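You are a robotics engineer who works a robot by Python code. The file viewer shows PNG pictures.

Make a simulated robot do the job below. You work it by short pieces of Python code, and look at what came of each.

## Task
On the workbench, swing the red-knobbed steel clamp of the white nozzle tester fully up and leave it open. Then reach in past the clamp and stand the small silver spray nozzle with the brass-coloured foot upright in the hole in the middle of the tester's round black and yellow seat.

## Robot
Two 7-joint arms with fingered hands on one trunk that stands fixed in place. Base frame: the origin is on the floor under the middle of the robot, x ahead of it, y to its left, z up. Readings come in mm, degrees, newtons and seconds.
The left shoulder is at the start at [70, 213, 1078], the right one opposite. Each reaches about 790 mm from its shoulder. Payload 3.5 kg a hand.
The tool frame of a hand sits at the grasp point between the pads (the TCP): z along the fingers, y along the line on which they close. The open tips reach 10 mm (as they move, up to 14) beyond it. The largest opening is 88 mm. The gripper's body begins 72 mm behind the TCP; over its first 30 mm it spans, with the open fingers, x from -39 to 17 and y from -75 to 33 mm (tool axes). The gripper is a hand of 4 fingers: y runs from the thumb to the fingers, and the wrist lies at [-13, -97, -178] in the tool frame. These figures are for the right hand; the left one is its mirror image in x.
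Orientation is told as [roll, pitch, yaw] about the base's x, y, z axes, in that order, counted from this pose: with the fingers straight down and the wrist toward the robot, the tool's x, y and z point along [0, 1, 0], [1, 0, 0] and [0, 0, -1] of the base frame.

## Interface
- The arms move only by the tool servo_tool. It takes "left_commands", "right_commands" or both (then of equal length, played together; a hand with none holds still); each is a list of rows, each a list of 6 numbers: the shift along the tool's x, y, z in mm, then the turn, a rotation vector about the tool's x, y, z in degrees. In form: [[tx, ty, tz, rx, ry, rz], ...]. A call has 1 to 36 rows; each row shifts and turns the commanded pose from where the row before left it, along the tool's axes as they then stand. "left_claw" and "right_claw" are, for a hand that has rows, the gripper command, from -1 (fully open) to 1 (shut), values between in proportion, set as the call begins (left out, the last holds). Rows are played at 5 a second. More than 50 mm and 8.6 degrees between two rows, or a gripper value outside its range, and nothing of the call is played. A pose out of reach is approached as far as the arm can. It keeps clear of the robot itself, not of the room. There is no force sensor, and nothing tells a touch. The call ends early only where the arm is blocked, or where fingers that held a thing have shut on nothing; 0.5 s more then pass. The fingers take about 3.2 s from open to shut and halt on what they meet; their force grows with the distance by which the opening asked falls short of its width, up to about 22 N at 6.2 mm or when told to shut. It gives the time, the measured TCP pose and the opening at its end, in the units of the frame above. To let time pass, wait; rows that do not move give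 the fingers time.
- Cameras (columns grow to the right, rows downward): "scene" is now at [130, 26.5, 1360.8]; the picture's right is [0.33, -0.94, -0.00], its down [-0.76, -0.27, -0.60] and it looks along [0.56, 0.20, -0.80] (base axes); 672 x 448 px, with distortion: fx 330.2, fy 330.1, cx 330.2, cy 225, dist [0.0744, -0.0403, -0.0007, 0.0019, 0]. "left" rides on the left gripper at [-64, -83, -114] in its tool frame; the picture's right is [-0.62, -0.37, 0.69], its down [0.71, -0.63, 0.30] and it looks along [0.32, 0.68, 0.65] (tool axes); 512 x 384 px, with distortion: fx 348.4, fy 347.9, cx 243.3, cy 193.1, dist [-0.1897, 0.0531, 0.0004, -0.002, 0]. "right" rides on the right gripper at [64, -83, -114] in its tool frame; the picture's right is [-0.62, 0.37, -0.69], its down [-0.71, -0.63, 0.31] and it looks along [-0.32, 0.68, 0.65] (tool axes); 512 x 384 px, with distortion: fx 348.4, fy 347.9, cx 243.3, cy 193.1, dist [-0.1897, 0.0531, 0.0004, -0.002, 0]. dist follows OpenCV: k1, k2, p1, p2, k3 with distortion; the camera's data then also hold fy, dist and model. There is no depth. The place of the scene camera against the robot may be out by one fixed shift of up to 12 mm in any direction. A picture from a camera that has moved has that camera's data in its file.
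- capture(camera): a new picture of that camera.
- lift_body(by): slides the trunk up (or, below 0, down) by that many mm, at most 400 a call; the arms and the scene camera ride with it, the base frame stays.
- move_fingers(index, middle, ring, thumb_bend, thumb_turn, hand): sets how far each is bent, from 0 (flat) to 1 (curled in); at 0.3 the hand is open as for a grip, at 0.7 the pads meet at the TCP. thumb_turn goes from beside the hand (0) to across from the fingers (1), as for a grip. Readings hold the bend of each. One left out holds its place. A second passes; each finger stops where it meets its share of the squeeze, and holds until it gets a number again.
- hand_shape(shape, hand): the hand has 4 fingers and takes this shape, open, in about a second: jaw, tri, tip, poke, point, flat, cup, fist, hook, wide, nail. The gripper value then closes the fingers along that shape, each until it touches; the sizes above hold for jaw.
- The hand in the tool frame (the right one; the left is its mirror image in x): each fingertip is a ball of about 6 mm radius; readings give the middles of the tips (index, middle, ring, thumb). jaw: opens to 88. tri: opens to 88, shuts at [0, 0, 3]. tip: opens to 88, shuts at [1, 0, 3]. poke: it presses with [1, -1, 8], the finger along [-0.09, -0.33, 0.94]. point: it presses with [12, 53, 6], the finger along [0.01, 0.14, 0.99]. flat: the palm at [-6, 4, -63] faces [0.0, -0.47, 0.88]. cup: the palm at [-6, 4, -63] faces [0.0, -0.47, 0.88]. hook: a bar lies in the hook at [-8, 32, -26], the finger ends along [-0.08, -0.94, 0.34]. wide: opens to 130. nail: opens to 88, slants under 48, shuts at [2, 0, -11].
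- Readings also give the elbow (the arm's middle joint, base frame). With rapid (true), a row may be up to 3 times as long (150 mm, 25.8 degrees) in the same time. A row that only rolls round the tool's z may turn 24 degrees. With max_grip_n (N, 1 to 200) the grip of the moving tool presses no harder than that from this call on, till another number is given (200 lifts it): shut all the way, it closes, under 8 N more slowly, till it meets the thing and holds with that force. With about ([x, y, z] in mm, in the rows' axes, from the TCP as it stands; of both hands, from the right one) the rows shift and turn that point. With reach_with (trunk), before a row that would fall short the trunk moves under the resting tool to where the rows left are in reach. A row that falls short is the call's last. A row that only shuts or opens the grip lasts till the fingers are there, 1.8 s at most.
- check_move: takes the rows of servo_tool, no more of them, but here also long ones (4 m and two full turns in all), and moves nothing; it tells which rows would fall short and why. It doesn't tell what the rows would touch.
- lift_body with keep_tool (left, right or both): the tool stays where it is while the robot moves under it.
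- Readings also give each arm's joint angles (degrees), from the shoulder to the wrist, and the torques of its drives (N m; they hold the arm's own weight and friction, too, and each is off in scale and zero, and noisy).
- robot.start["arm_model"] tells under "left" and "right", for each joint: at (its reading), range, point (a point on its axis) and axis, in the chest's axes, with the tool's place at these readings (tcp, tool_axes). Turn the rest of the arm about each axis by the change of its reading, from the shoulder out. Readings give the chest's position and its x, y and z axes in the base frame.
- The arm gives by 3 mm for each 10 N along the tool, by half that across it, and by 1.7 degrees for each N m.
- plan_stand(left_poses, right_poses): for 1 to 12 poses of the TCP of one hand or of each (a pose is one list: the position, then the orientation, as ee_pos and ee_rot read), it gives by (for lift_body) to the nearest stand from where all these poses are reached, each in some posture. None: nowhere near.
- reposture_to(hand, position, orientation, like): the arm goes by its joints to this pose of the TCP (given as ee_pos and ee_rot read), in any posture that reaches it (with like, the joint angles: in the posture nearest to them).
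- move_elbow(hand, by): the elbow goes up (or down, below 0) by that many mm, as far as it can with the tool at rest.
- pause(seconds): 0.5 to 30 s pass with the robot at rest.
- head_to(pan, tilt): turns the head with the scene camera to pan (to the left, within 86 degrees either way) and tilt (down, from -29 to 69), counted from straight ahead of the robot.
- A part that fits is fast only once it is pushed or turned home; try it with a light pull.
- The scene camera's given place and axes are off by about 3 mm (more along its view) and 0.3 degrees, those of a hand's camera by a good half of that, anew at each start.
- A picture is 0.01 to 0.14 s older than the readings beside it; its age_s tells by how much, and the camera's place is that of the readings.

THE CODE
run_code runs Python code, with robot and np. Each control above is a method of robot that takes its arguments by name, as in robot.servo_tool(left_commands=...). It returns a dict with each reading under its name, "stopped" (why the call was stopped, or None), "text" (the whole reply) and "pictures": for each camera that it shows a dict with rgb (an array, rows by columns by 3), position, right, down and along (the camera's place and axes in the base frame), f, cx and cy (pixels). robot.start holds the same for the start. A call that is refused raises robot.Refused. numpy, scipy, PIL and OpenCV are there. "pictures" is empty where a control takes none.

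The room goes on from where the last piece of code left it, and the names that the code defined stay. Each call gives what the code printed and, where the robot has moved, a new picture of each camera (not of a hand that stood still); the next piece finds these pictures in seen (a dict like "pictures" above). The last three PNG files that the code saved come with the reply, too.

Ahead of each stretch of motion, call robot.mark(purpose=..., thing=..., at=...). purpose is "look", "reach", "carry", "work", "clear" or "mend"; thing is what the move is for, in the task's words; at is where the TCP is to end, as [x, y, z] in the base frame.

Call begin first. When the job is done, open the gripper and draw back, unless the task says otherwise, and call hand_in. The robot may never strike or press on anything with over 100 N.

Request:
begin()

```text
The code runs in /workdir/runs/start0.
t: 0.0
left_ee_pos: [520.1, 212.4, 1160.7]
left_ee_rot: [-0.1, 0.1, 0.0]
left_gripper_width: 87.1
left_shape: jaw
left_bend: [0.3, 0.3, 0.3, 0.3, 0.97]
left_fingertips: [[-4.5, 48.8, 1.8], [9.4, 49.6, 2.5], [23.0, 49.7, -0.3], [0.5, -50.4, 0.9]]
left_joint angles: [160.3, 27.8, 46.4, 89.1, 63.7, -29.3, -33.1]
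left_joint torques: [8.98, -4.21, 6.16, -6.21, -0.75, 0.48, -0.07]
left_elbow: [179.7, 329.2, 1327.6]
right_ee_pos: [511.8, -275.6, 1105.2]
right_ee_rot: [0.0, 0.1, 0.1]
right_gripper_width: 87.6
right_shape: jaw
right_bend: [0.3, 0.3, 0.3, 0.3, 0.97]
right_fingertips: [[5.2, 48.9, 2.1], [-8.7, 49.8, 3.4], [-23.5, 49.1, -0.2], [-0.1, -50.3, 1.3]]
right_joint angles: [169.8, 30.5, 22.0, 102.2, 41.9, -27.0, -28.7]
right_joint torques: [9.15, -4.34, 3.52, -4.48, -0.56, 0.34, 0.0]
right_elbow: [142.1, -351.6, 1330.3]
trunk travel left (down, up): [-641.0, 199.0]
chest position: [2.9, 0.1, 1077.3]
chest axes: [[1.0, -0.0002, -0.0026], [0.0002, 1.0, 0.0002], [0.0026, -0.0002, 1.0]]
head pan, tilt: [19.3, 53.3]
at 0 s; pictures: scene, right, left
```

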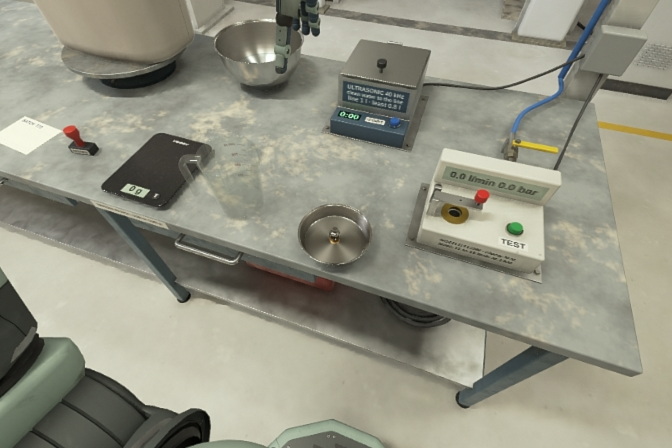

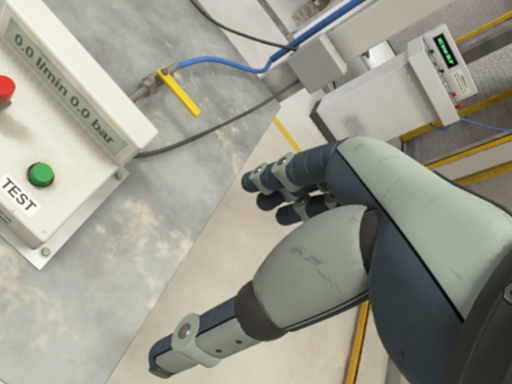

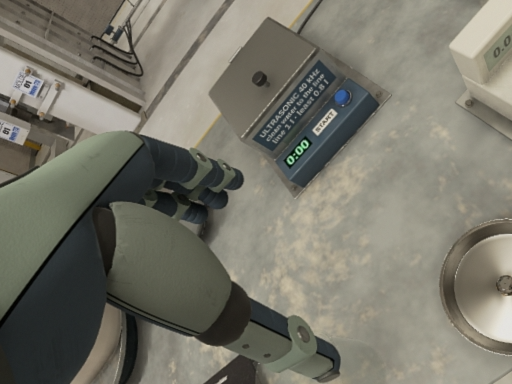

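```python
from PIL import Image
import cv2, json
S=robot.start
print(S.keys())
for k,v in S['pictures'].items():
    print(k,{a:(b if a!='rgb' else b.shape) for a,b in v.items()})
print(S['arm_model'])
def crop(p,box,s,name):
    im=Image.fromarray(p['rgb']).crop(box); im=im.resize((im.width*s,im.height*s),Image.BICUBIC); im.save(name)
sc=S['pictures']['scene']
crop(sc,(395,135,575,295),6,'a.png')
crop(sc,(290,195,380,275),10,'b.png')
```

```text
dict_keys(['stopped', 'text', 't', 'left_ee_pos', 'left_ee_rot', 'left_gripper_width', 'left_shape', 'left_bend', 'left_fingertips', 'left_joint angles', 'left_joint torques', 'left_elbow', 'right_ee_pos', 'right_ee_rot', 'right_gripper_width', 'right_shape', 'right_bend', 'right_fingertips', 'right_joint angles', 'right_joint torques', 'right_elbow', 'trunk travel left (down, up)', 'chest position', 'chest axes', 'head pan, tilt', 'pictures', 'arm_model'])
scene {'position': array([ 130. ,   26.5, 1360.8]), 'right': array([ 0.3309, -0.9437, -0.001 ]), 'down': array([-0.7585, -0.2653, -0.5952]), 'along': array([ 0.5614,  0.1977, -0.8036]), 'f': 330.2, 'cx': 330.2, 'cy': 225.0, 'fy': 330.1, 'dist': array([ 0.0744, -0.0403, -0.0007,  0.0019,  0.    ]), 'model': 'radial', 'age_s': 0.072, 'rgb': (448, 672, 3)}
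right {'position': array([ 428.6, -211.3, 1218.4]), 'right': array([ 0.3692, -0.6212,  0.6913]), 'down': array([-0.6311, -0.7136, -0.3041]), 'along': array([ 0.6821, -0.324 , -0.6554]), 'f': 348.4, 'cx': 243.3, 'cy': 193.1, 'fy': 347.9, 'dist': array([-0.1897,  0.0531,  0.0004, -0.002 ,  0.    ]), 'model': 'radial', 'age_s': 0.089, 'rgb': (384, 512, 3)}
left {'position': array([ 438.8,  147.9, 1275.4]), 'right': array([-0.3684, -0.6193, -0.6934]), 'down': array([-0.6306,  0.7144, -0.303 ]), 'along': array([ 0.683 ,  0.3256, -0.6538]), 'f': 348.4, 'cx': 243.3, 'cy': 193.1, 'fy': 347.9, 'dist': array([-0.1897,  0.0531,  0.0004, -0.002 ,  0.    ]), 'model': 'radial', 'age_s': 0.071, 'rgb': (384, 512, 3)}
{'left': {'at': [160.27, 27.79, 46.35, 89.13, 63.75, -29.35, -33.09], 'range': [[-66.0, 170.0], [-23.0, 147.0], [-147.0, 147.0], [2.0, 144.0], [-84.0, 84.0], [-115.0, 115.0], [-172.0, 172.0]], 'point': [[67.2, 145.6, 0.3], [67.2, 213.1, 0.3], [93.5, 254.4, 74.1], [176.8, 332.2, 248.7], [355.2, 205.7, 294.8], [417.0, 225.0, 262.6], [450.2, 225.0, 218.8]], 'axis': [[0.0, -1.0, 0.0002], [-0.9422, 0.0001, 0.3351], [-0.2965, -0.4664, -0.8334], [0.5739, 0.6105, -0.5458], [0.2849, 0.476, 0.832], [0.4347, -0.8378, 0.3304], [-0.6051, 0.0001, 0.7962]], 'slides': [False, False, False, False, False, False, False], 'tcp': [514.6, 212.4, 85.2], 'tool_axes': [[0.0, 1.0, -0.0001], [1.0, 0.0, 0.0041], [0.0041, -0.0001, -1.0]]}, 'right': {'at': [169.82, 30.49, 22.01, 102.23, 41.86, -27.04, -28.66], 'range': [[-66.0, 170.0], [-23.0, 147.0], [-147.0, 147.0], [2.0, 144.0], [-84.0, 84.0], [-115.0, 115.0], [-172.0, 172.0]], 'point': [[67.2, -145.2, 0.4], [67.2, -212.7, 0.4], [80.5, -257.6, 75.5], [138.9, -353.0, 251.5], [346.8, -271.6, 241.4], [408.7, -287.4, 207.6], [442.0, -287.4, 163.8]], 'axis':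 [[0.0, -1.0, 0.0002], [0.9847, 0.0, -0.1743], [0.1502, -0.5073, 0.8486], [-0.2871, 0.799, 0.5284], [-0.3472, 0.4273, -0.8348], [-0.382, -0.8774, -0.2903], [0.6051, 0.0, -0.7962]], 'slides': [False, False, False, False, False, False, False], 'tcp': [506.3, -274.8, 30.1], 'tool_axes': [[0.0002, 1.0, 0.0001], [1.0, -0.0002, 0.0041], [0.0041, 0.0001, -1.0]]}}
at 0 s; pictures: a.png, b.png
```

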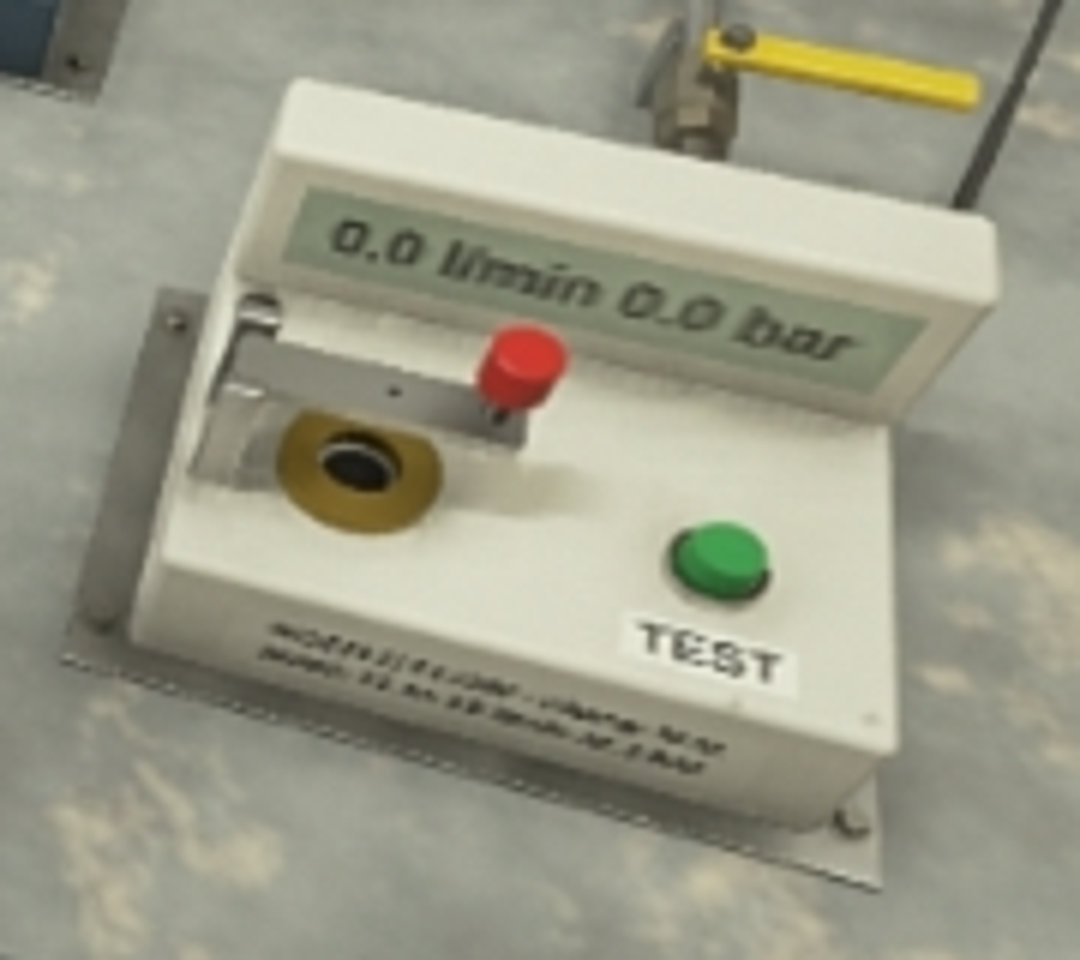

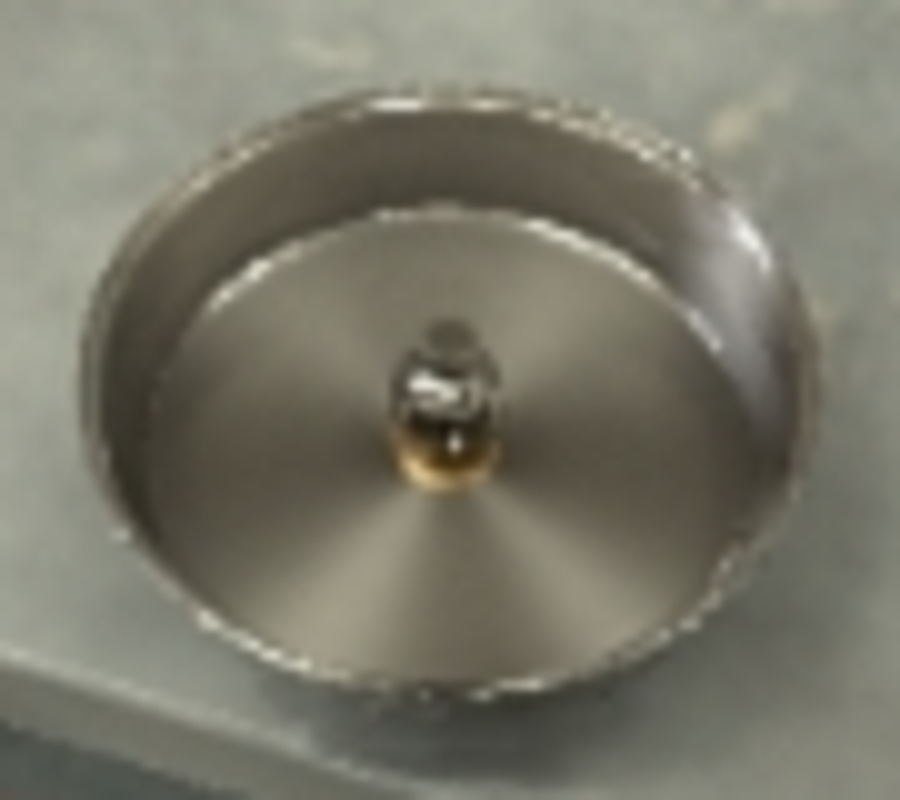

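```python
P0=S['pictures']
crop(P0['right'],(0,0,200,280),4,'a.png')
crop(P0['left'],(412,200,512,370),6,'b.png')
crop(P0['left'],(412,0,512,150),6,'c.png')
def K(p): return np.array([[p['f'],0,p['cx']],[0,p.get('fy',p['f']),p['cy']],[0,0,1]])
def Rc(p): 
    return np.array([p['right'],p['down'],p['along']]).T
def ray(p,uv):
    n=cv2.undistortPointsIter(np.array([[uv]],float),K(p),np.array(p['dist'],float),None,None,(3,100,1e-9))[0,0]
    d=Rc(p)@np.array([n[0],n[1],1]); return np.array(p['position'],float),d/np.linalg.norm(d)
def proj(p,X):
    X=np.atleast_2d(np.array(X,float)); c=(X-p['position'])@Rc(p)
    return cv2.projectPoints(c,np.zeros(3),np.zeros(3),K(p),np.array(p['dist'],float))[0][:,0]
def atz(p,uv,z):
    o,d=ray(p,uv); return o+d*(z-o[2])/d[2]
def tri(*obs):
    A=np.zeros((3,3));b=np.zeros(3);rs=[ray(p,uv) for p,uv in obs]
    for o,d in rs:
        M=np.eye(3)-np.outer(d,d);A+=M;b+=M@o
    X=np.linalg.solve(A,b)
    return X.round(1),[round(float(np.linalg.norm(np.cross(X-o,d))),1) for o,d in rs]
np.set_printoptions(suppress=True,precision=2,linewidth=150)
```

```text
at 0 s; pictures: a.png, b.png, c.png
```

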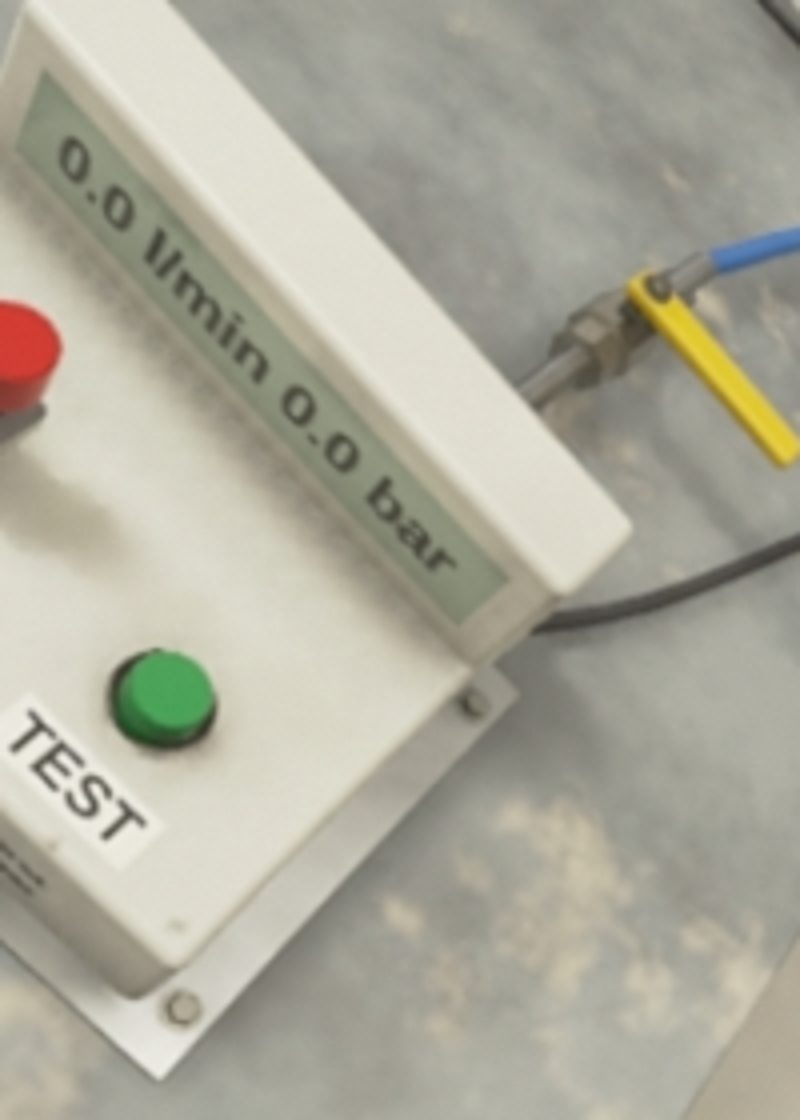

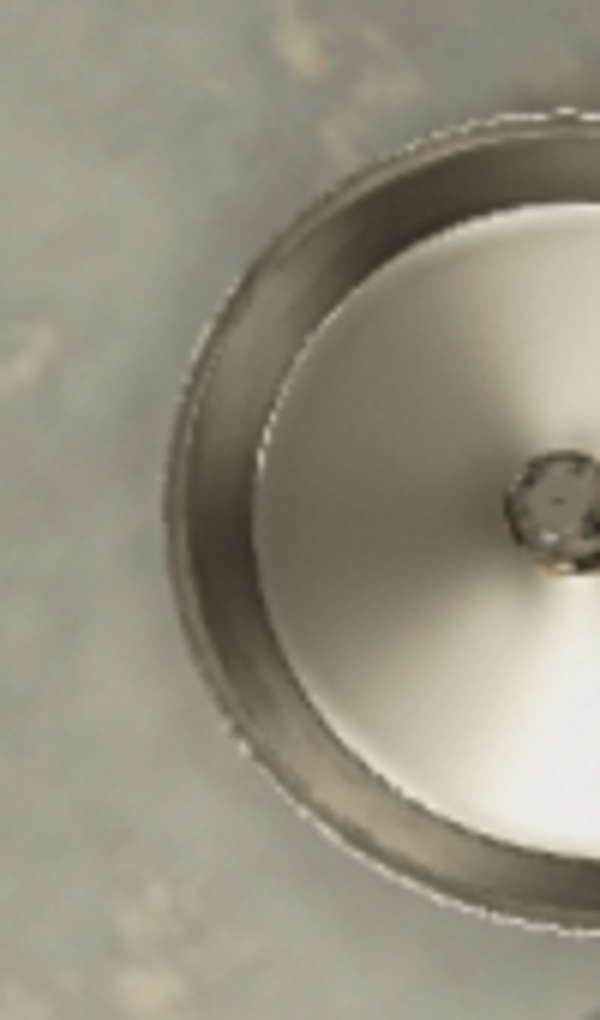

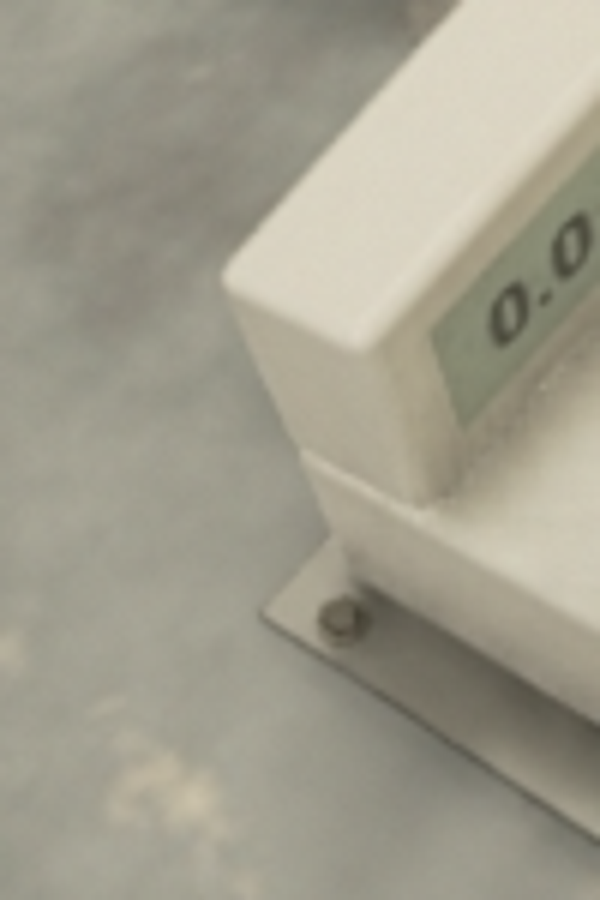

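```python
sc,rc,lc=P0['scene'],P0['right'],P0['left']
def A(x,y): return (sc,(395+x/6-.5,135+y/6-.5))
def B(x,y): return (sc,(290+x/10-.5,195+y/10-.5))
def Rr(x,y): return (rc,(x/4-.5,y/4-.5))
def L1(x,y): return (lc,(412+x/6-.5,200+y/6-.5))
def L2(x,y): return (lc,(412+x/6-.5,y/6-.5))
F={'green':[A(728,555),Rr(172,690)],
'dispTL':[A(308,184),Rr(44,68),L2(431,327)],
'dispBL':[A(281,259),Rr(14,150),L2(463,430)],
'dispTR':[A(929,319),Rr(511,578)],
'dispBR':[A(872,396),Rr(461,626)],
'screwFR':[A(851,820),Rr(183,1009)],
'plateFR':[A(882,887),Rr(161,1079)],
'screwBL':[A(176,320),L2(341,620)],
'plateBL':[A(160,287),L2(260,612)],
'topFR':[A(895,750),Rr(175,967)],
'headFR':[A(995,302),Rr(562,596)],
'headBR':[A(995,218),Rr(632,526)],
'headFL':[A(274,152),L2(365,348)],
'headBL':[A(295,78),L2(222,277)],
'valve':[A(738,38),Rr(658,288)],
'knob':[A(531,351),Rr(12,345)],
'noztip':[B(450,340),L1(559,500)],
'noztip2':[B(447,375),L1(559,500)],
}
for k,v in F.items(): print(k,*tri(*v))
for k in ['dispTL','dispBL']: print(k,*tri(*F[k][1:]))
```

```text
green [ 599.2 -176.7  850.2] [2.1, 2.1]
dispTL [680.8 -27.8 890.5] [2.3, 2.1, 3.9]
dispBL [680.9 -27.8 854.6] [2.3, 2.5, 3.9]
dispTR [ 676.5 -215.6  892. ] [1.5, 1.5]
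dispBR [ 678.2 -216.7  854.6] [2.1, 2.1]
screwFR [ 559.9 -241.2  784.5] [1.3, 1.3]
plateFR [ 540.8 -251.   780.7] [1.9, 1.9]
screwBL [723.1  -4.9 770.2] [1.2, 1.2]
plateBL [744.5   3.8 765.5] [1.8, 1.8]
topFR [ 550.5 -228.9  836.9] [1.6, 1.6]
headFR [ 677.  -228.4  903.1] [1.3, 1.3]
headBR [ 709.9 -227.5  907.9] [1.3, 1.3]
headFL [691.1 -16.9 891.4] [2.4, 2.4]
headBL [730.  -17.5 891.9] [1.8, 1.8]
valve [ 845.6 -171.1  858.7] [1.0, 1.0]
knob [602.8 -97.7 910.8] [0.5, 0.5]
noztip [500.7 148.7 821.9] [0.8, 0.8]
noztip2 [502.6 149.3 807.1] [0.2, 0.2]
dispTL [680.8 -27.5 892.5] [2.8, 2.8]
dispBL [680.9 -27.1 856.3] [3.0, 3.0]
at 0 s; pictures: none, as the robot has not moved
```

```python
crop(sc,(260,0,440,160),6,'a.png')
crop(lc,(200,0,400,210),5,'b.png')
crop(sc,(420,175,500,235),14,'c.png')
```

```text
at 0 s; pictures: a.png, b.png, c.png
```

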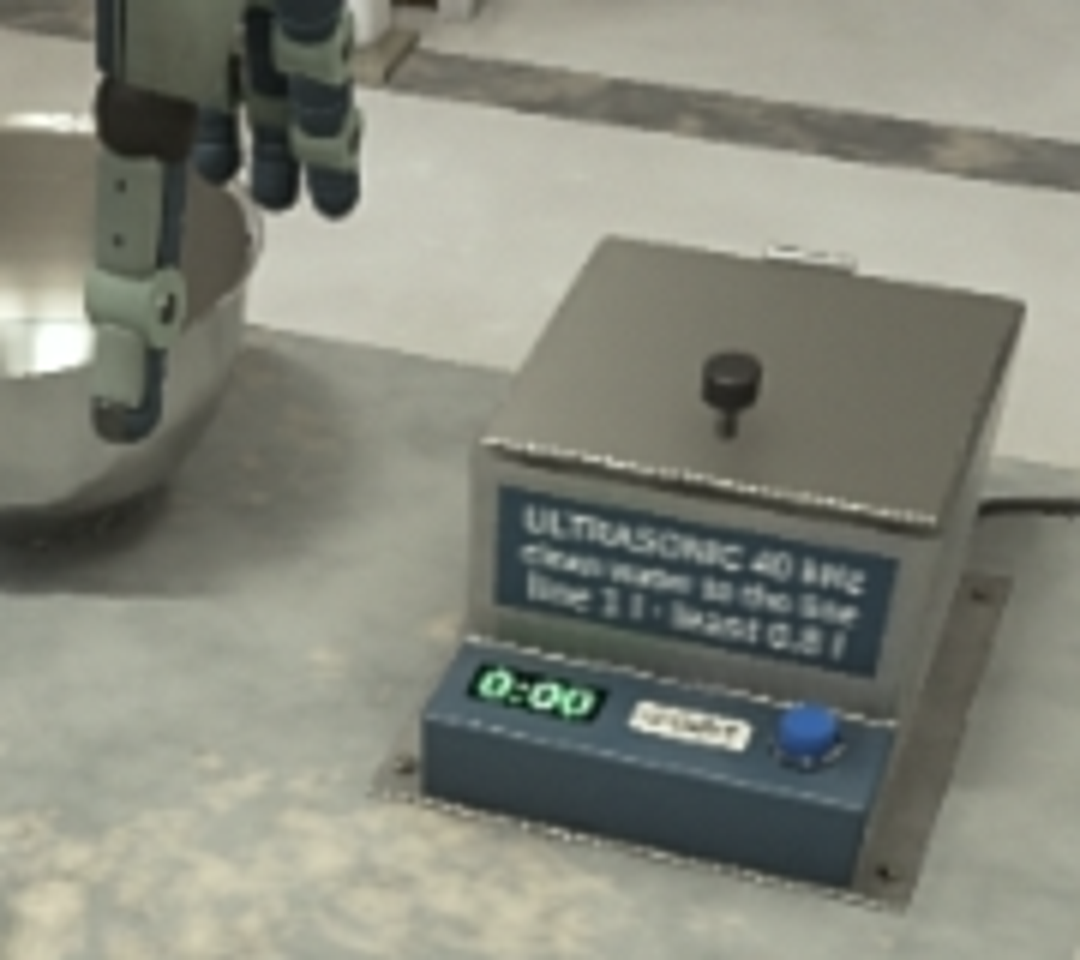

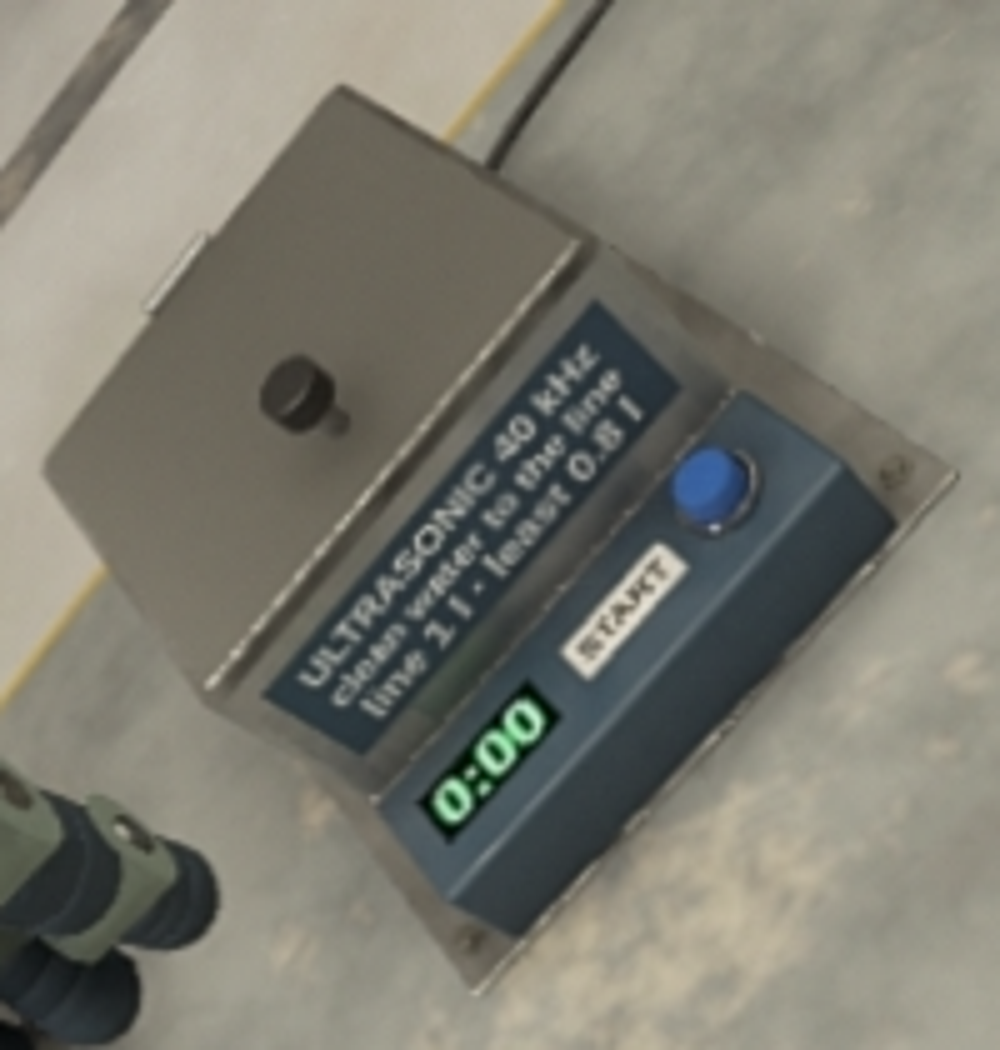

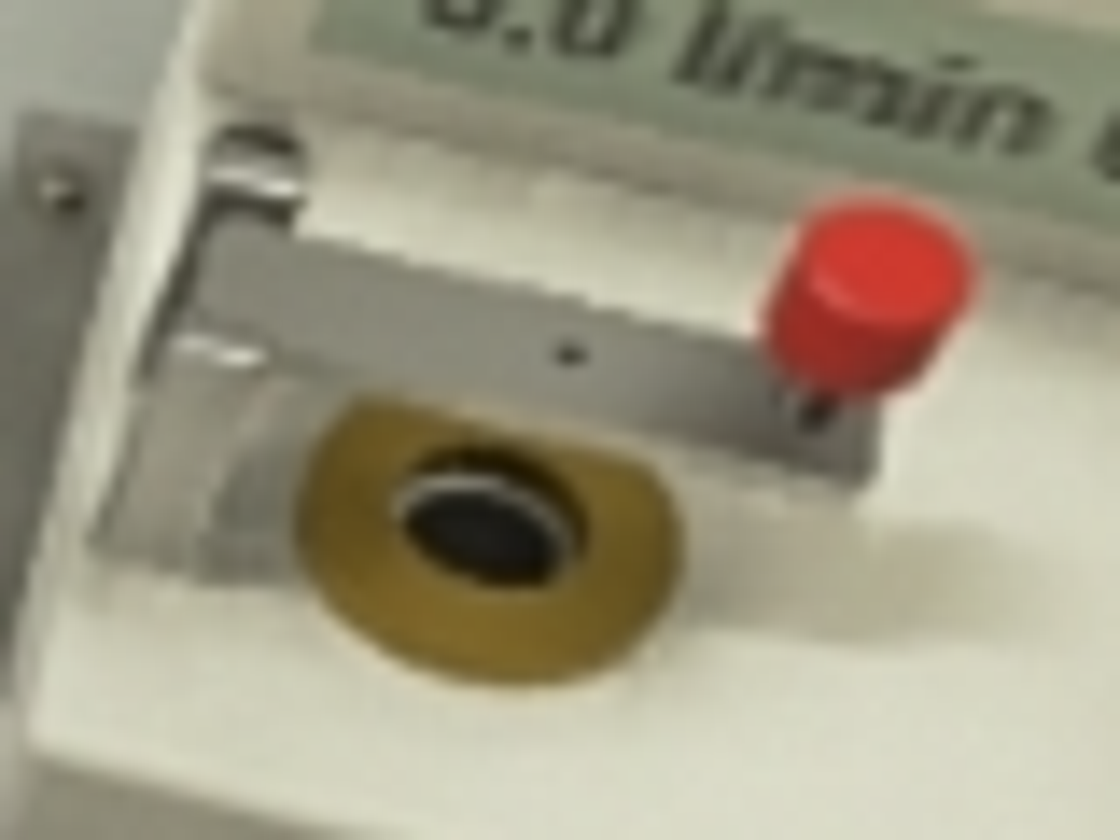

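```python
from scipy.spatial.transform import Rotation as Rot, Slerp
from scipy.optimize import least_squares
R0=np.array([[0,1,0],[1,0,0],[0,0,-1.]]).T
def Rtool(rpy): return Rot.from_euler('xyz',rpy,degrees=True).as_matrix()@R0
def rpy_of(R): return Rot.from_matrix(R@R0.T).as_euler('xyz',degrees=True)
def A2(x,y): return (sc,(260+x/6-.5,y/6-.5))
def L3(x,y): return (lc,(200+x/5-.5,y/5-.5))
def C(x,y): return (sc,(420+x/14-.5,175+y/14-.5))
G={k:F[k] for k in ['green','dispTL','dispBL','dispTR','dispBR','screwFR','plateFR','screwBL','plateBL','topFR','valve']}
G.update({'lidBL':[A2(607,237),L3(42,467)],'lidBR':[A2(1025,303),L3(340,84)],'lidFR':[A2(937,520),L3(580,240)],'lidFL':[A2(483,440),L3(207,687)],
'labTL':[A2(499,484),L3(262,694)],'labTR':[A2(898,558),L3(597,298)],'labBR':[A2(876,679),L3(683,386)],'labBL':[A2(496,603),L3(362,757)],
'blue':[A2(808,724),L3(703,480)],'start':[A2(690,726),L3(625,611)],'scr1':[A2(884,872),L3(895,472)],'scr2':[A2(404,765),L3(473,940)]})
def adj(p,x):
    q=dict(p); q['position']=p['position']+x[:3]; R=Rot.from_rotvec(np.radians(x[3:6])).as_matrix()
    for k in('right','down','along'): q[k]=R@p[k]
    return q
cams=[sc,rc,lc]
def ci(p): return [i for i,c in enumerate(cams) if c is p][0]
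tipsL=np.array(S['left_ee_pos'])+np.array(S['left_fingertips'])@Rtool(S['left_ee_rot']).T
tipuv=np.array([A2(335,196)[1],A2(274,189)[1],A2(215,162)[1],A2(126,415)[1]])
print(proj(sc,tipsL)-tipuv)
keys=list(G)
def res(x):
    cs=[adj(c,x[6*i:6*i+6]) for i,c in enumerate(cams)]; r=[]
    for j,k in enumerate(keys):
        X=x[18+3*j:21+3*j]
        for p,uv in G[k]: r+=list((proj(cs[ci(p)],X)[0]-uv)/0.4)
    r+=list(((proj(cs[0],tipsL)-tipuv)/2).ravel())
    r+=list(x[:3]/7)+list(x[3:6]/.3)+list(x[6:9]/2)+list(x[9:12]/.25)+list(x[12:15]/2)+list(x[15:18]/.25)
    return np.array(r)
x0=np.r_[np.zeros(18),np.concatenate([tri(*G[k])[0] for k in keys])]
o=least_squares(res,x0); print(o.x[:18].reshape(3,6),o.cost)
for j,k in enumerate(keys): print(k,o.x[18+3*j:21+3*j])
sc2,rc2,lc2=[adj(c,o.x[6*i:6*i+6]) for i,c in enumerate(cams)]
def fix(ob): return ([sc2,rc2,lc2][ci(ob[0])],ob[1])
for k in ['knob','noztip','noztip2','headFL','headFR']: print(k,*tri(*map(fix,F[k])))
```

```text
[[-4.45 -5.09]
 [-3.8  -5.21]
 [-3.57 -4.65]
 [-4.76 -5.5 ]]
[[-0.25  3.3   4.38  0.05 -0.08  0.14]
 [-0.4  -0.18  2.74  0.17 -0.21 -0.1 ]
 [ 0.46  1.45 -1.68  0.16  0.19  0.1 ]] 9.113535596224242
green [ 603.62 -174.57  849.97]
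dispTL [682.59 -24.61 891.27]
dispBL [682.66 -24.31 855.13]
dispTR [ 683.15 -214.44  890.26]
dispBR [ 684.59 -215.33  853.09]
screwFR [ 562.99 -239.44  784.9 ]
plateFR [ 543.66 -249.02  781.91]
screwBL [713.97   2.12 783.6 ]
plateBL [734.37  10.57 779.89]
topFR [ 553.49 -227.18  837.66]
valve [ 858.73 -169.51  854.09]
lidBL [1116.35  286.26  902.51]
lidBR [1093.32   83.64  913.39]
lidFR [903.61  86.74 916.48]
lidFL [913.27 280.5  910.47]
labTL [899.67 268.93 900.59]
labTR [892.05  97.45 905.11]
labBR [900.53  96.85 844.07]
labBL [903.08 270.59 842.66]
blue [867.78 117.8  839.37]
start [865.94 168.11 827.88]
scr1 [853.21  70.72 784.77]
scr2 [851.49 295.98 786.68]
knob [607.4 -94.7 910.4] [0.9, 0.9]
noztip [498.  151.9 831.6] [0.3, 0.3]
noztip2 [499.7 152.4 817. ] [0.2, 0.2]
headFL [683.5 -10.  901.6] [0.5, 0.5]
headFR [ 683.7 -227.5  901.5] [0.4, 0.4]
at 0 s; pictures: none, as the robot has not moved
```

```python
def atx(p,uv,x):
    o_,d=ray(p,uv); return o_+d*(x-o_[0])/d[0]
for n,c in dict(yl=(295,520),yr=(686,560),yb=(505,688),hl=(390,500),hr=(590,530),ht=(490,443),hb=(500,590),post1=(90,545),post2=(195,570)).items(): print(n,atz(*fix(C(*c)),838.5))
for xx in (603,607):
  for n,c in dict(knobtop=(885,258),stem=(812,420),hole=(568,353),hinge=(225,275)).items(): print(xx,n,atx(*fix(C(*c)),xx))
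for n,c in dict(kl=(795,245),kr=(975,275)).items(): print(n,atz(*fix(C(*c)),912))
for n,c in dict(a=(865,490),b=(300,372),c=(300,238),d=(760,335),e=(255,165),f=(210,350)).items(): print(n,atz(*fix(C(*c)),882))
for n,c in dict(l=(80,390),r=(825,390),t=(450,88),b=(450,700)).items(): print('rim',n,atz(*fix(B(*c)),810))
for n,c in dict(l=(165,510),t=(565,112),b=(580,935)).items(): print('rimL',n,atz(*fix(L1(*c)),810))
for n,c in dict(l=(395,452),r=(498,452),b=(447,492),ft=(447,210),fl=(148,440)).items(): print('foot',n,atz(*fix(B(*c)),781))
for n,c in dict(l=(252,510),t=(575,203),b=(590,858)).items(): print('floorL',n,atz(*fix(L1(*c)),781))
for n,c in dict(l=(503,510),t=(565,450),b=(570,575)).items(): print('nozL',n,atz(*fix(L1(*c)),805))
```

```text
yl [604.75 -38.96 838.5 ]
yr [615.43 -91.98 838.5 ]
yb [583.7  -70.85 838.5 ]
hl [612.97 -51.2  838.5 ]
hr [616.63 -78.66 838.5 ]
ht [628.57 -63.27 838.5 ]
hb [601.27 -68.03 838.5 ]
post1 [590.46 -12.13 838.5 ]
post2 [590.78 -26.98 838.5 ]
603 knobtop [603.   -92.5  915.71]
603 stem [603.   -94.43 884.36]
603 hole [603.   -62.61 886.02]
603 hinge [603.   -17.43 885.33]
607 knobtop [607.   -93.54 911.91]
607 stem [607.   -95.48 880.29]
607 hole [607.   -63.39 881.97]
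607 hinge [607.   -17.83 881.27]
kl [605.55 -82.6  912.  ]
kr [ 607.54 -104.4   912.  ]
a [ 595.09 -102.58  882.  ]
b [591.82 -30.05 882.  ]
c [616.55 -26.37 882.  ]
d [618.61 -87.17 882.  ]
e [628.47 -18.4  882.  ]
f [591.85 -18.03 882.  ]
rim l [475.7 224.1 810. ]
rim r [526.56  79.85 810.  ]
rim t [577.84 178.87 810.  ]
rim b [432.08 128.65 810.  ]
rimL l [548.82 211.14 810.  ]
rimL t [554.03  98.35 810.  ]
rimL b [440.51 202.9  810.  ]
foot l [501.17 164.57 781.  ]
foot r [508.48 143.85 781.  ]
foot b [495.21 150.78 781.  ]
foot ft [567.01 175.57 781.  ]
foot fl [486.52 215.45 781.  ]
floorL l [543.41 200.62 781.  ]
floorL t [546.17 107.64 781.  ]
floorL b [450.19 195.15 781.  ]
nozL l [506.65 161.32 805.  ]
nozL t [507.61 144.93 805.  ]
nozL b [489.8  160.55 805.  ]
at 0 s; pictures: none, as the robot has not moved
```

```python
last=S
def pose(r=None):
    r=r or last; return np.array(r['right_ee_pos'],float),Rtool(r['right_ee_rot'])
def rows_from(poses,start):
    p,R=start; out=[]
    for q,Q in poses:
        out.append([float(v) for v in np.r_[R.T@(q-p),Rot.from_matrix(R.T@Q).as_rotvec(degrees=True)]]); p,R=q,Q
    return out
def Rx(a): return Rot.from_euler('x',a,degrees=True).as_matrix()
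H=np.array([608,-19,877.]); KN=np.array([608,-94,902.])
for r0,pit,yaw in [(45,0,0),(60,0,0),(45,-15,0),(60,-15,0),(75,0,0)]:
    Rg=Rx(r0)@Rtool([0,pit,yaw])
    ps=[(KN-70*Rg[:,2],Rg),(KN,Rg)]+[(H+Rx(-a)@(KN-H),Rx(-a)@Rg) for a in range(10,121,10)]
    r=robot.check_move(right_commands=rows_from(ps,pose())); print(r0,pit,yaw,r['text'])
print(r.keys())
```

```text
45 0 0 right hand would fall short: row 10, 11, 12, 13, 14 (row 10: the arm would meet the robot's body; short by 14.0 mm and 10.0 degrees; no clear posture reaches the last pose from here; it does with the tool turned by [21.0, -6.0, 21.0] degrees about the base axes; with reach_with the robot looks for a place from which the rows are in reach)
right fingertips at the last pose, as now bent (base frame): [[657.0, 40.0, 925.0], [658.0, 35.0, 939.0], [658.0, 34.0, 953.0], [558.0, 40.0, 930.0]]
60 0 0 right hand would fall short: row 11, 12, 13, 14 (row 11: the arm would meet the robot's body; short by 10.0 mm and 7.0 degrees; no clear posture reaches the last pose from here; it does with the tool turned by [11.0, -5.0, 9.0] degrees about the base axes; with reach_with the robot looks for a place from which the rows are in reach)
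right fingertips at the last pose, as now bent (base frame): [[657.0, 41.0, 925.0], [658.0, 33.0, 937.0], [658.0, 29.0, 951.0], [558.0, 40.0, 930.0]]
45 -15 0 right hand would fall short: row 11, 12, 13, 14 (row 11: the arm would meet the robot's body; short by 10.0 mm and 7.0 degrees; another posture of the arm reaches the last pose; with reach_with the robot looks for a place from which the rows are in reach)
right fingertips at the last pose, as now bent (base frame): [[656.0, 52.0, 928.0], [657.0, 48.0, 942.0], [656.0, 47.0, 956.0], [560.0, 27.0, 927.0]]
60 -15 0 right hand would fall short: row 12, 13, 14 (row 12: the arm would meet the robot's body; short by 10.0 mm and 8.0 degrees; another posture of the arm reaches the last pose; with reach_with the robot looks for a place from which the rows are in reach)
right fingertips at the last pose, as now bent (base frame): [[656.0, 52.0, 931.0], [657.0, 45.0, 943.0], [656.0, 40.0, 956.0], [560.0, 29.0, 923.0]]
75 0 0 right hand would fall short: row 12, 13, 14 (row 12: the arm would meet the robot's body; short by 10.0 mm and 7.0 degrees; another posture of the arm reaches the last pose; with reach_with the robot looks for a place from which the rows are in reach)
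right fingertips at the last pose, as now bent (base frame): [[657.0, 42.0, 925.0], [658.0, 32.0, 935.0], [658.0, 24.0, 947.0], [558.0, 40.0, 930.0]]
dict_keys(['stopped', 'text', 'right hand would fall short', 'right fingertips at the last pose, as now bent (base frame)', 'pictures'])
at 0 s; pictures: scene
```

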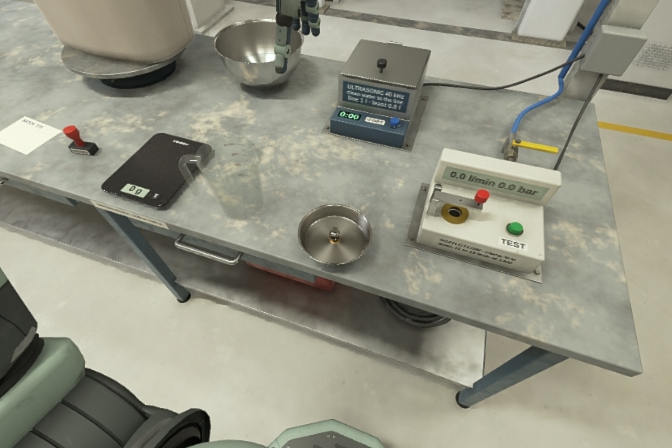

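```python
p0,Rs=pose()
camT=Rs.T@(rc['position']-p0); camR=Rs.T@Rc(rc); print(camT,camR)
def camat(p,R):
    q=dict(rc); q['position']=p+R@camT; M=R@camR; q['right'],q['down'],q['along']=M.T; return q
SEAT=np.array([610,-65,839.])
Rg=Rx(70)@Rtool([0,-10,0]); print(Rg, rpy_of(Rg))
W1=(np.array([575,-185,985.]),Rx(42)@Rtool([0,-6,0]))
W2=(KN-50*Rg[:,2],Rg)
for w in (W1,W2,(KN,Rg)): print(w[0],camat(*w)['position'],proj(camat(*w),[H,KN,SEAT]).ravel())
ps=[W1,W2,(KN,Rg)]+[(H+Rx(-a)@(KN-H),Rx(-a*.88)@Rg) for a in range(10,121,10)]
print(robot.check_move(right_commands=rows_from(ps,pose()))['text'])
print(atz(sc2,(300,270),779),atz(sc2,(640,371),779))
```

```text
[  64.45  -83.29 -113.05] [[-0.62 -0.71 -0.33]
 [ 0.37 -0.63  0.68]
 [-0.69  0.31  0.65]]
[[ 0.    0.98  0.17]
 [ 0.34 -0.16  0.93]
 [ 0.94  0.06 -0.34]] [70.28 -3.4  -9.41]
[ 575. -185.  985.] [ 480.35 -206.52 1105.21] [ 40.31 244.05 112.21 255.12  95.18 287.75]
[ 599.32 -140.27  918.84] [ 497.67 -209.26 1012.53] [ 93.   301.34 165.03 272.81 173.41 335.64]
[608. -94. 902.] [ 506.35 -162.99  995.69] [125.01 295.21 225.95 256.42 220.99 334.39]
right hand would fall short: row 14, 15 (row 14: the arm would meet the robot's body; short by 3.0 mm and 2.0 degrees; another posture of the arm reaches the last pose; with reach_with the robot looks for a place from which the rows are in reach)
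right fingertips at the last pose, as now bent (base frame): [[657.0, 48.0, 933.0], [658.0, 37.0, 940.0], [657.0, 27.0, 951.0], [559.0, 35.0, 922.0]]
[414.04 195.36 779.  ] [ 428.54 -394.12  779.  ]
at 0 s; pictures: scene
```

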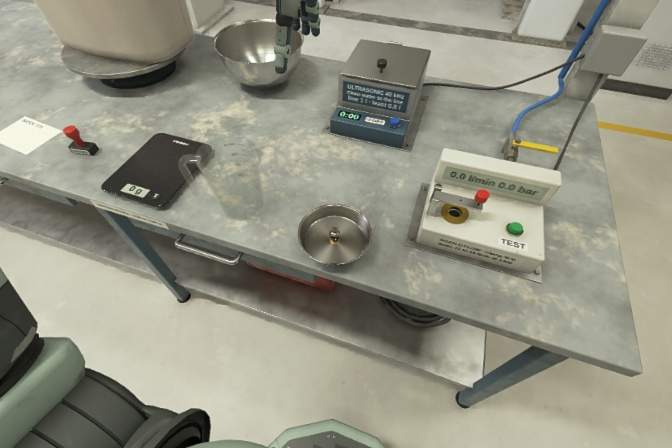

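```python
cmd=pose()
def interp(a,b,step=30,ang=7,ease=True,n=None):
    d=np.linalg.norm(b[0]-a[0]); rv=Rot.from_matrix(a[1].T@b[1]).as_rotvec(); an=np.degrees(np.linalg.norm(rv))
    n=n or max(1,int(np.ceil(max(d/step,an/ang)*(1.3 if ease else 1))))
    out=[]
    for i in range(1,n+1):
        s=i/n
        if ease: s=.5*s+.5*(3*s*s-2*s**3)
        out.append((a[0]+s*(b[0]-a[0]),a[1]@Rot.from_rotvec(rv*s).as_matrix()))
    return out
def show(r):
    for k in ['stopped','t','right_ee_pos','right_ee_rot','right_gripper_width','right_bend','right_fingertips','right_joint angles','right_joint torques','right_elbow','chest position']: print(k,r.get(k))
def play(ps,**kw):
    global cmd,last
    r=robot.servo_tool(right_commands=rows_from(ps,cmd),**kw); cmd=ps[-1]; last=r; show(r)
    p,R=pose(); print('cmd',cmd[0],rpy_of(cmd[1]),'err',p-cmd[0],Rot.from_matrix(R@cmd[1].T).as_rotvec(degrees=True))
    return r
robot.mark(purpose='reach',thing='red knob of the steel clamp',at=[608,-94,902])
r=robot.hand_shape(shape='tip',hand='right'); show(r)
r1=play(interp(cmd,W1),right_claw=-0.15)
```

```text
stopped None
t 0.9
right_ee_pos [511.7, -275.1, 1105.5]
right_ee_rot [0.0, 0.1, 0.1]
right_gripper_width 88.1
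right_bend [0.31, 0.9, 0.93, 0.33, 0.97]
right_fingertips [[1.5, 48.6, 1.4], [-7.4, -3.1, -34.6], [-21.0, -6.8, -45.0], [-0.1, -50.3, 1.3]]
right_joint angles [169.8, 30.4, 22.1, 102.2, 41.9, -27.2, -28.6]
right_joint torques [9.06, -4.61, 3.53, -4.48, -0.58, 0.32, 0.0]
right_elbow [142.1, -351.6, 1330.3]
chest position [2.8, 0.1, 1077.3]
stopped None
t 3.6
right_ee_pos [574.5, -185.9, 985.8]
right_ee_rot [42.0, -4.4, -4.1]
right_gripper_width 50.1
right_bend [0.46, 0.93, 0.95, 0.47, 1.0]
right_fingertips [[0.4, 30.9, 3.3], [-7.7, -3.4, -39.8], [-21.1, -6.5, -45.7], [-0.8, -32.0, 3.0]]
right_joint angles [140.1, 51.2, 30.3, 106.7, 9.5, -5.0, -13.2]
right_joint torques [12.2, -4.78, 5.65, -1.9, -1.23, 0.22, -0.01]
right_elbow [215.3, -433.6, 1210.5]
chest position [3.2, -0.2, 1077.3]
cmd [ 575. -185.  985.] [42.16 -4.46 -4.02] err [-0.5 -0.9  0.8] [-0.15  0.07 -0.09]
at 4 s; pictures: scene, right
```

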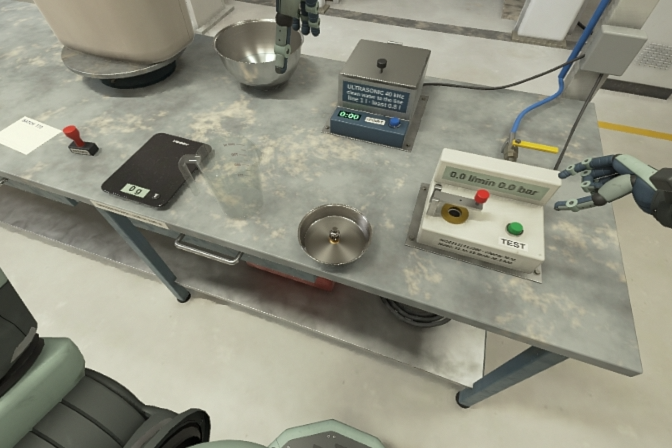

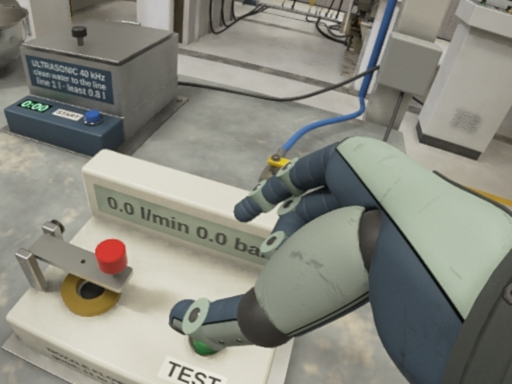

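```python
v1=seen['right']; s1=seen['scene']
crop(v1,(0,200,150,330),8,'a.png')
crop(v1,(0,20,300,260),4,'b.png')
crop(s1,(540,140,672,240),8,'c.png')
```

```text
at 4 s; pictures: a.png, b.png, c.png
```

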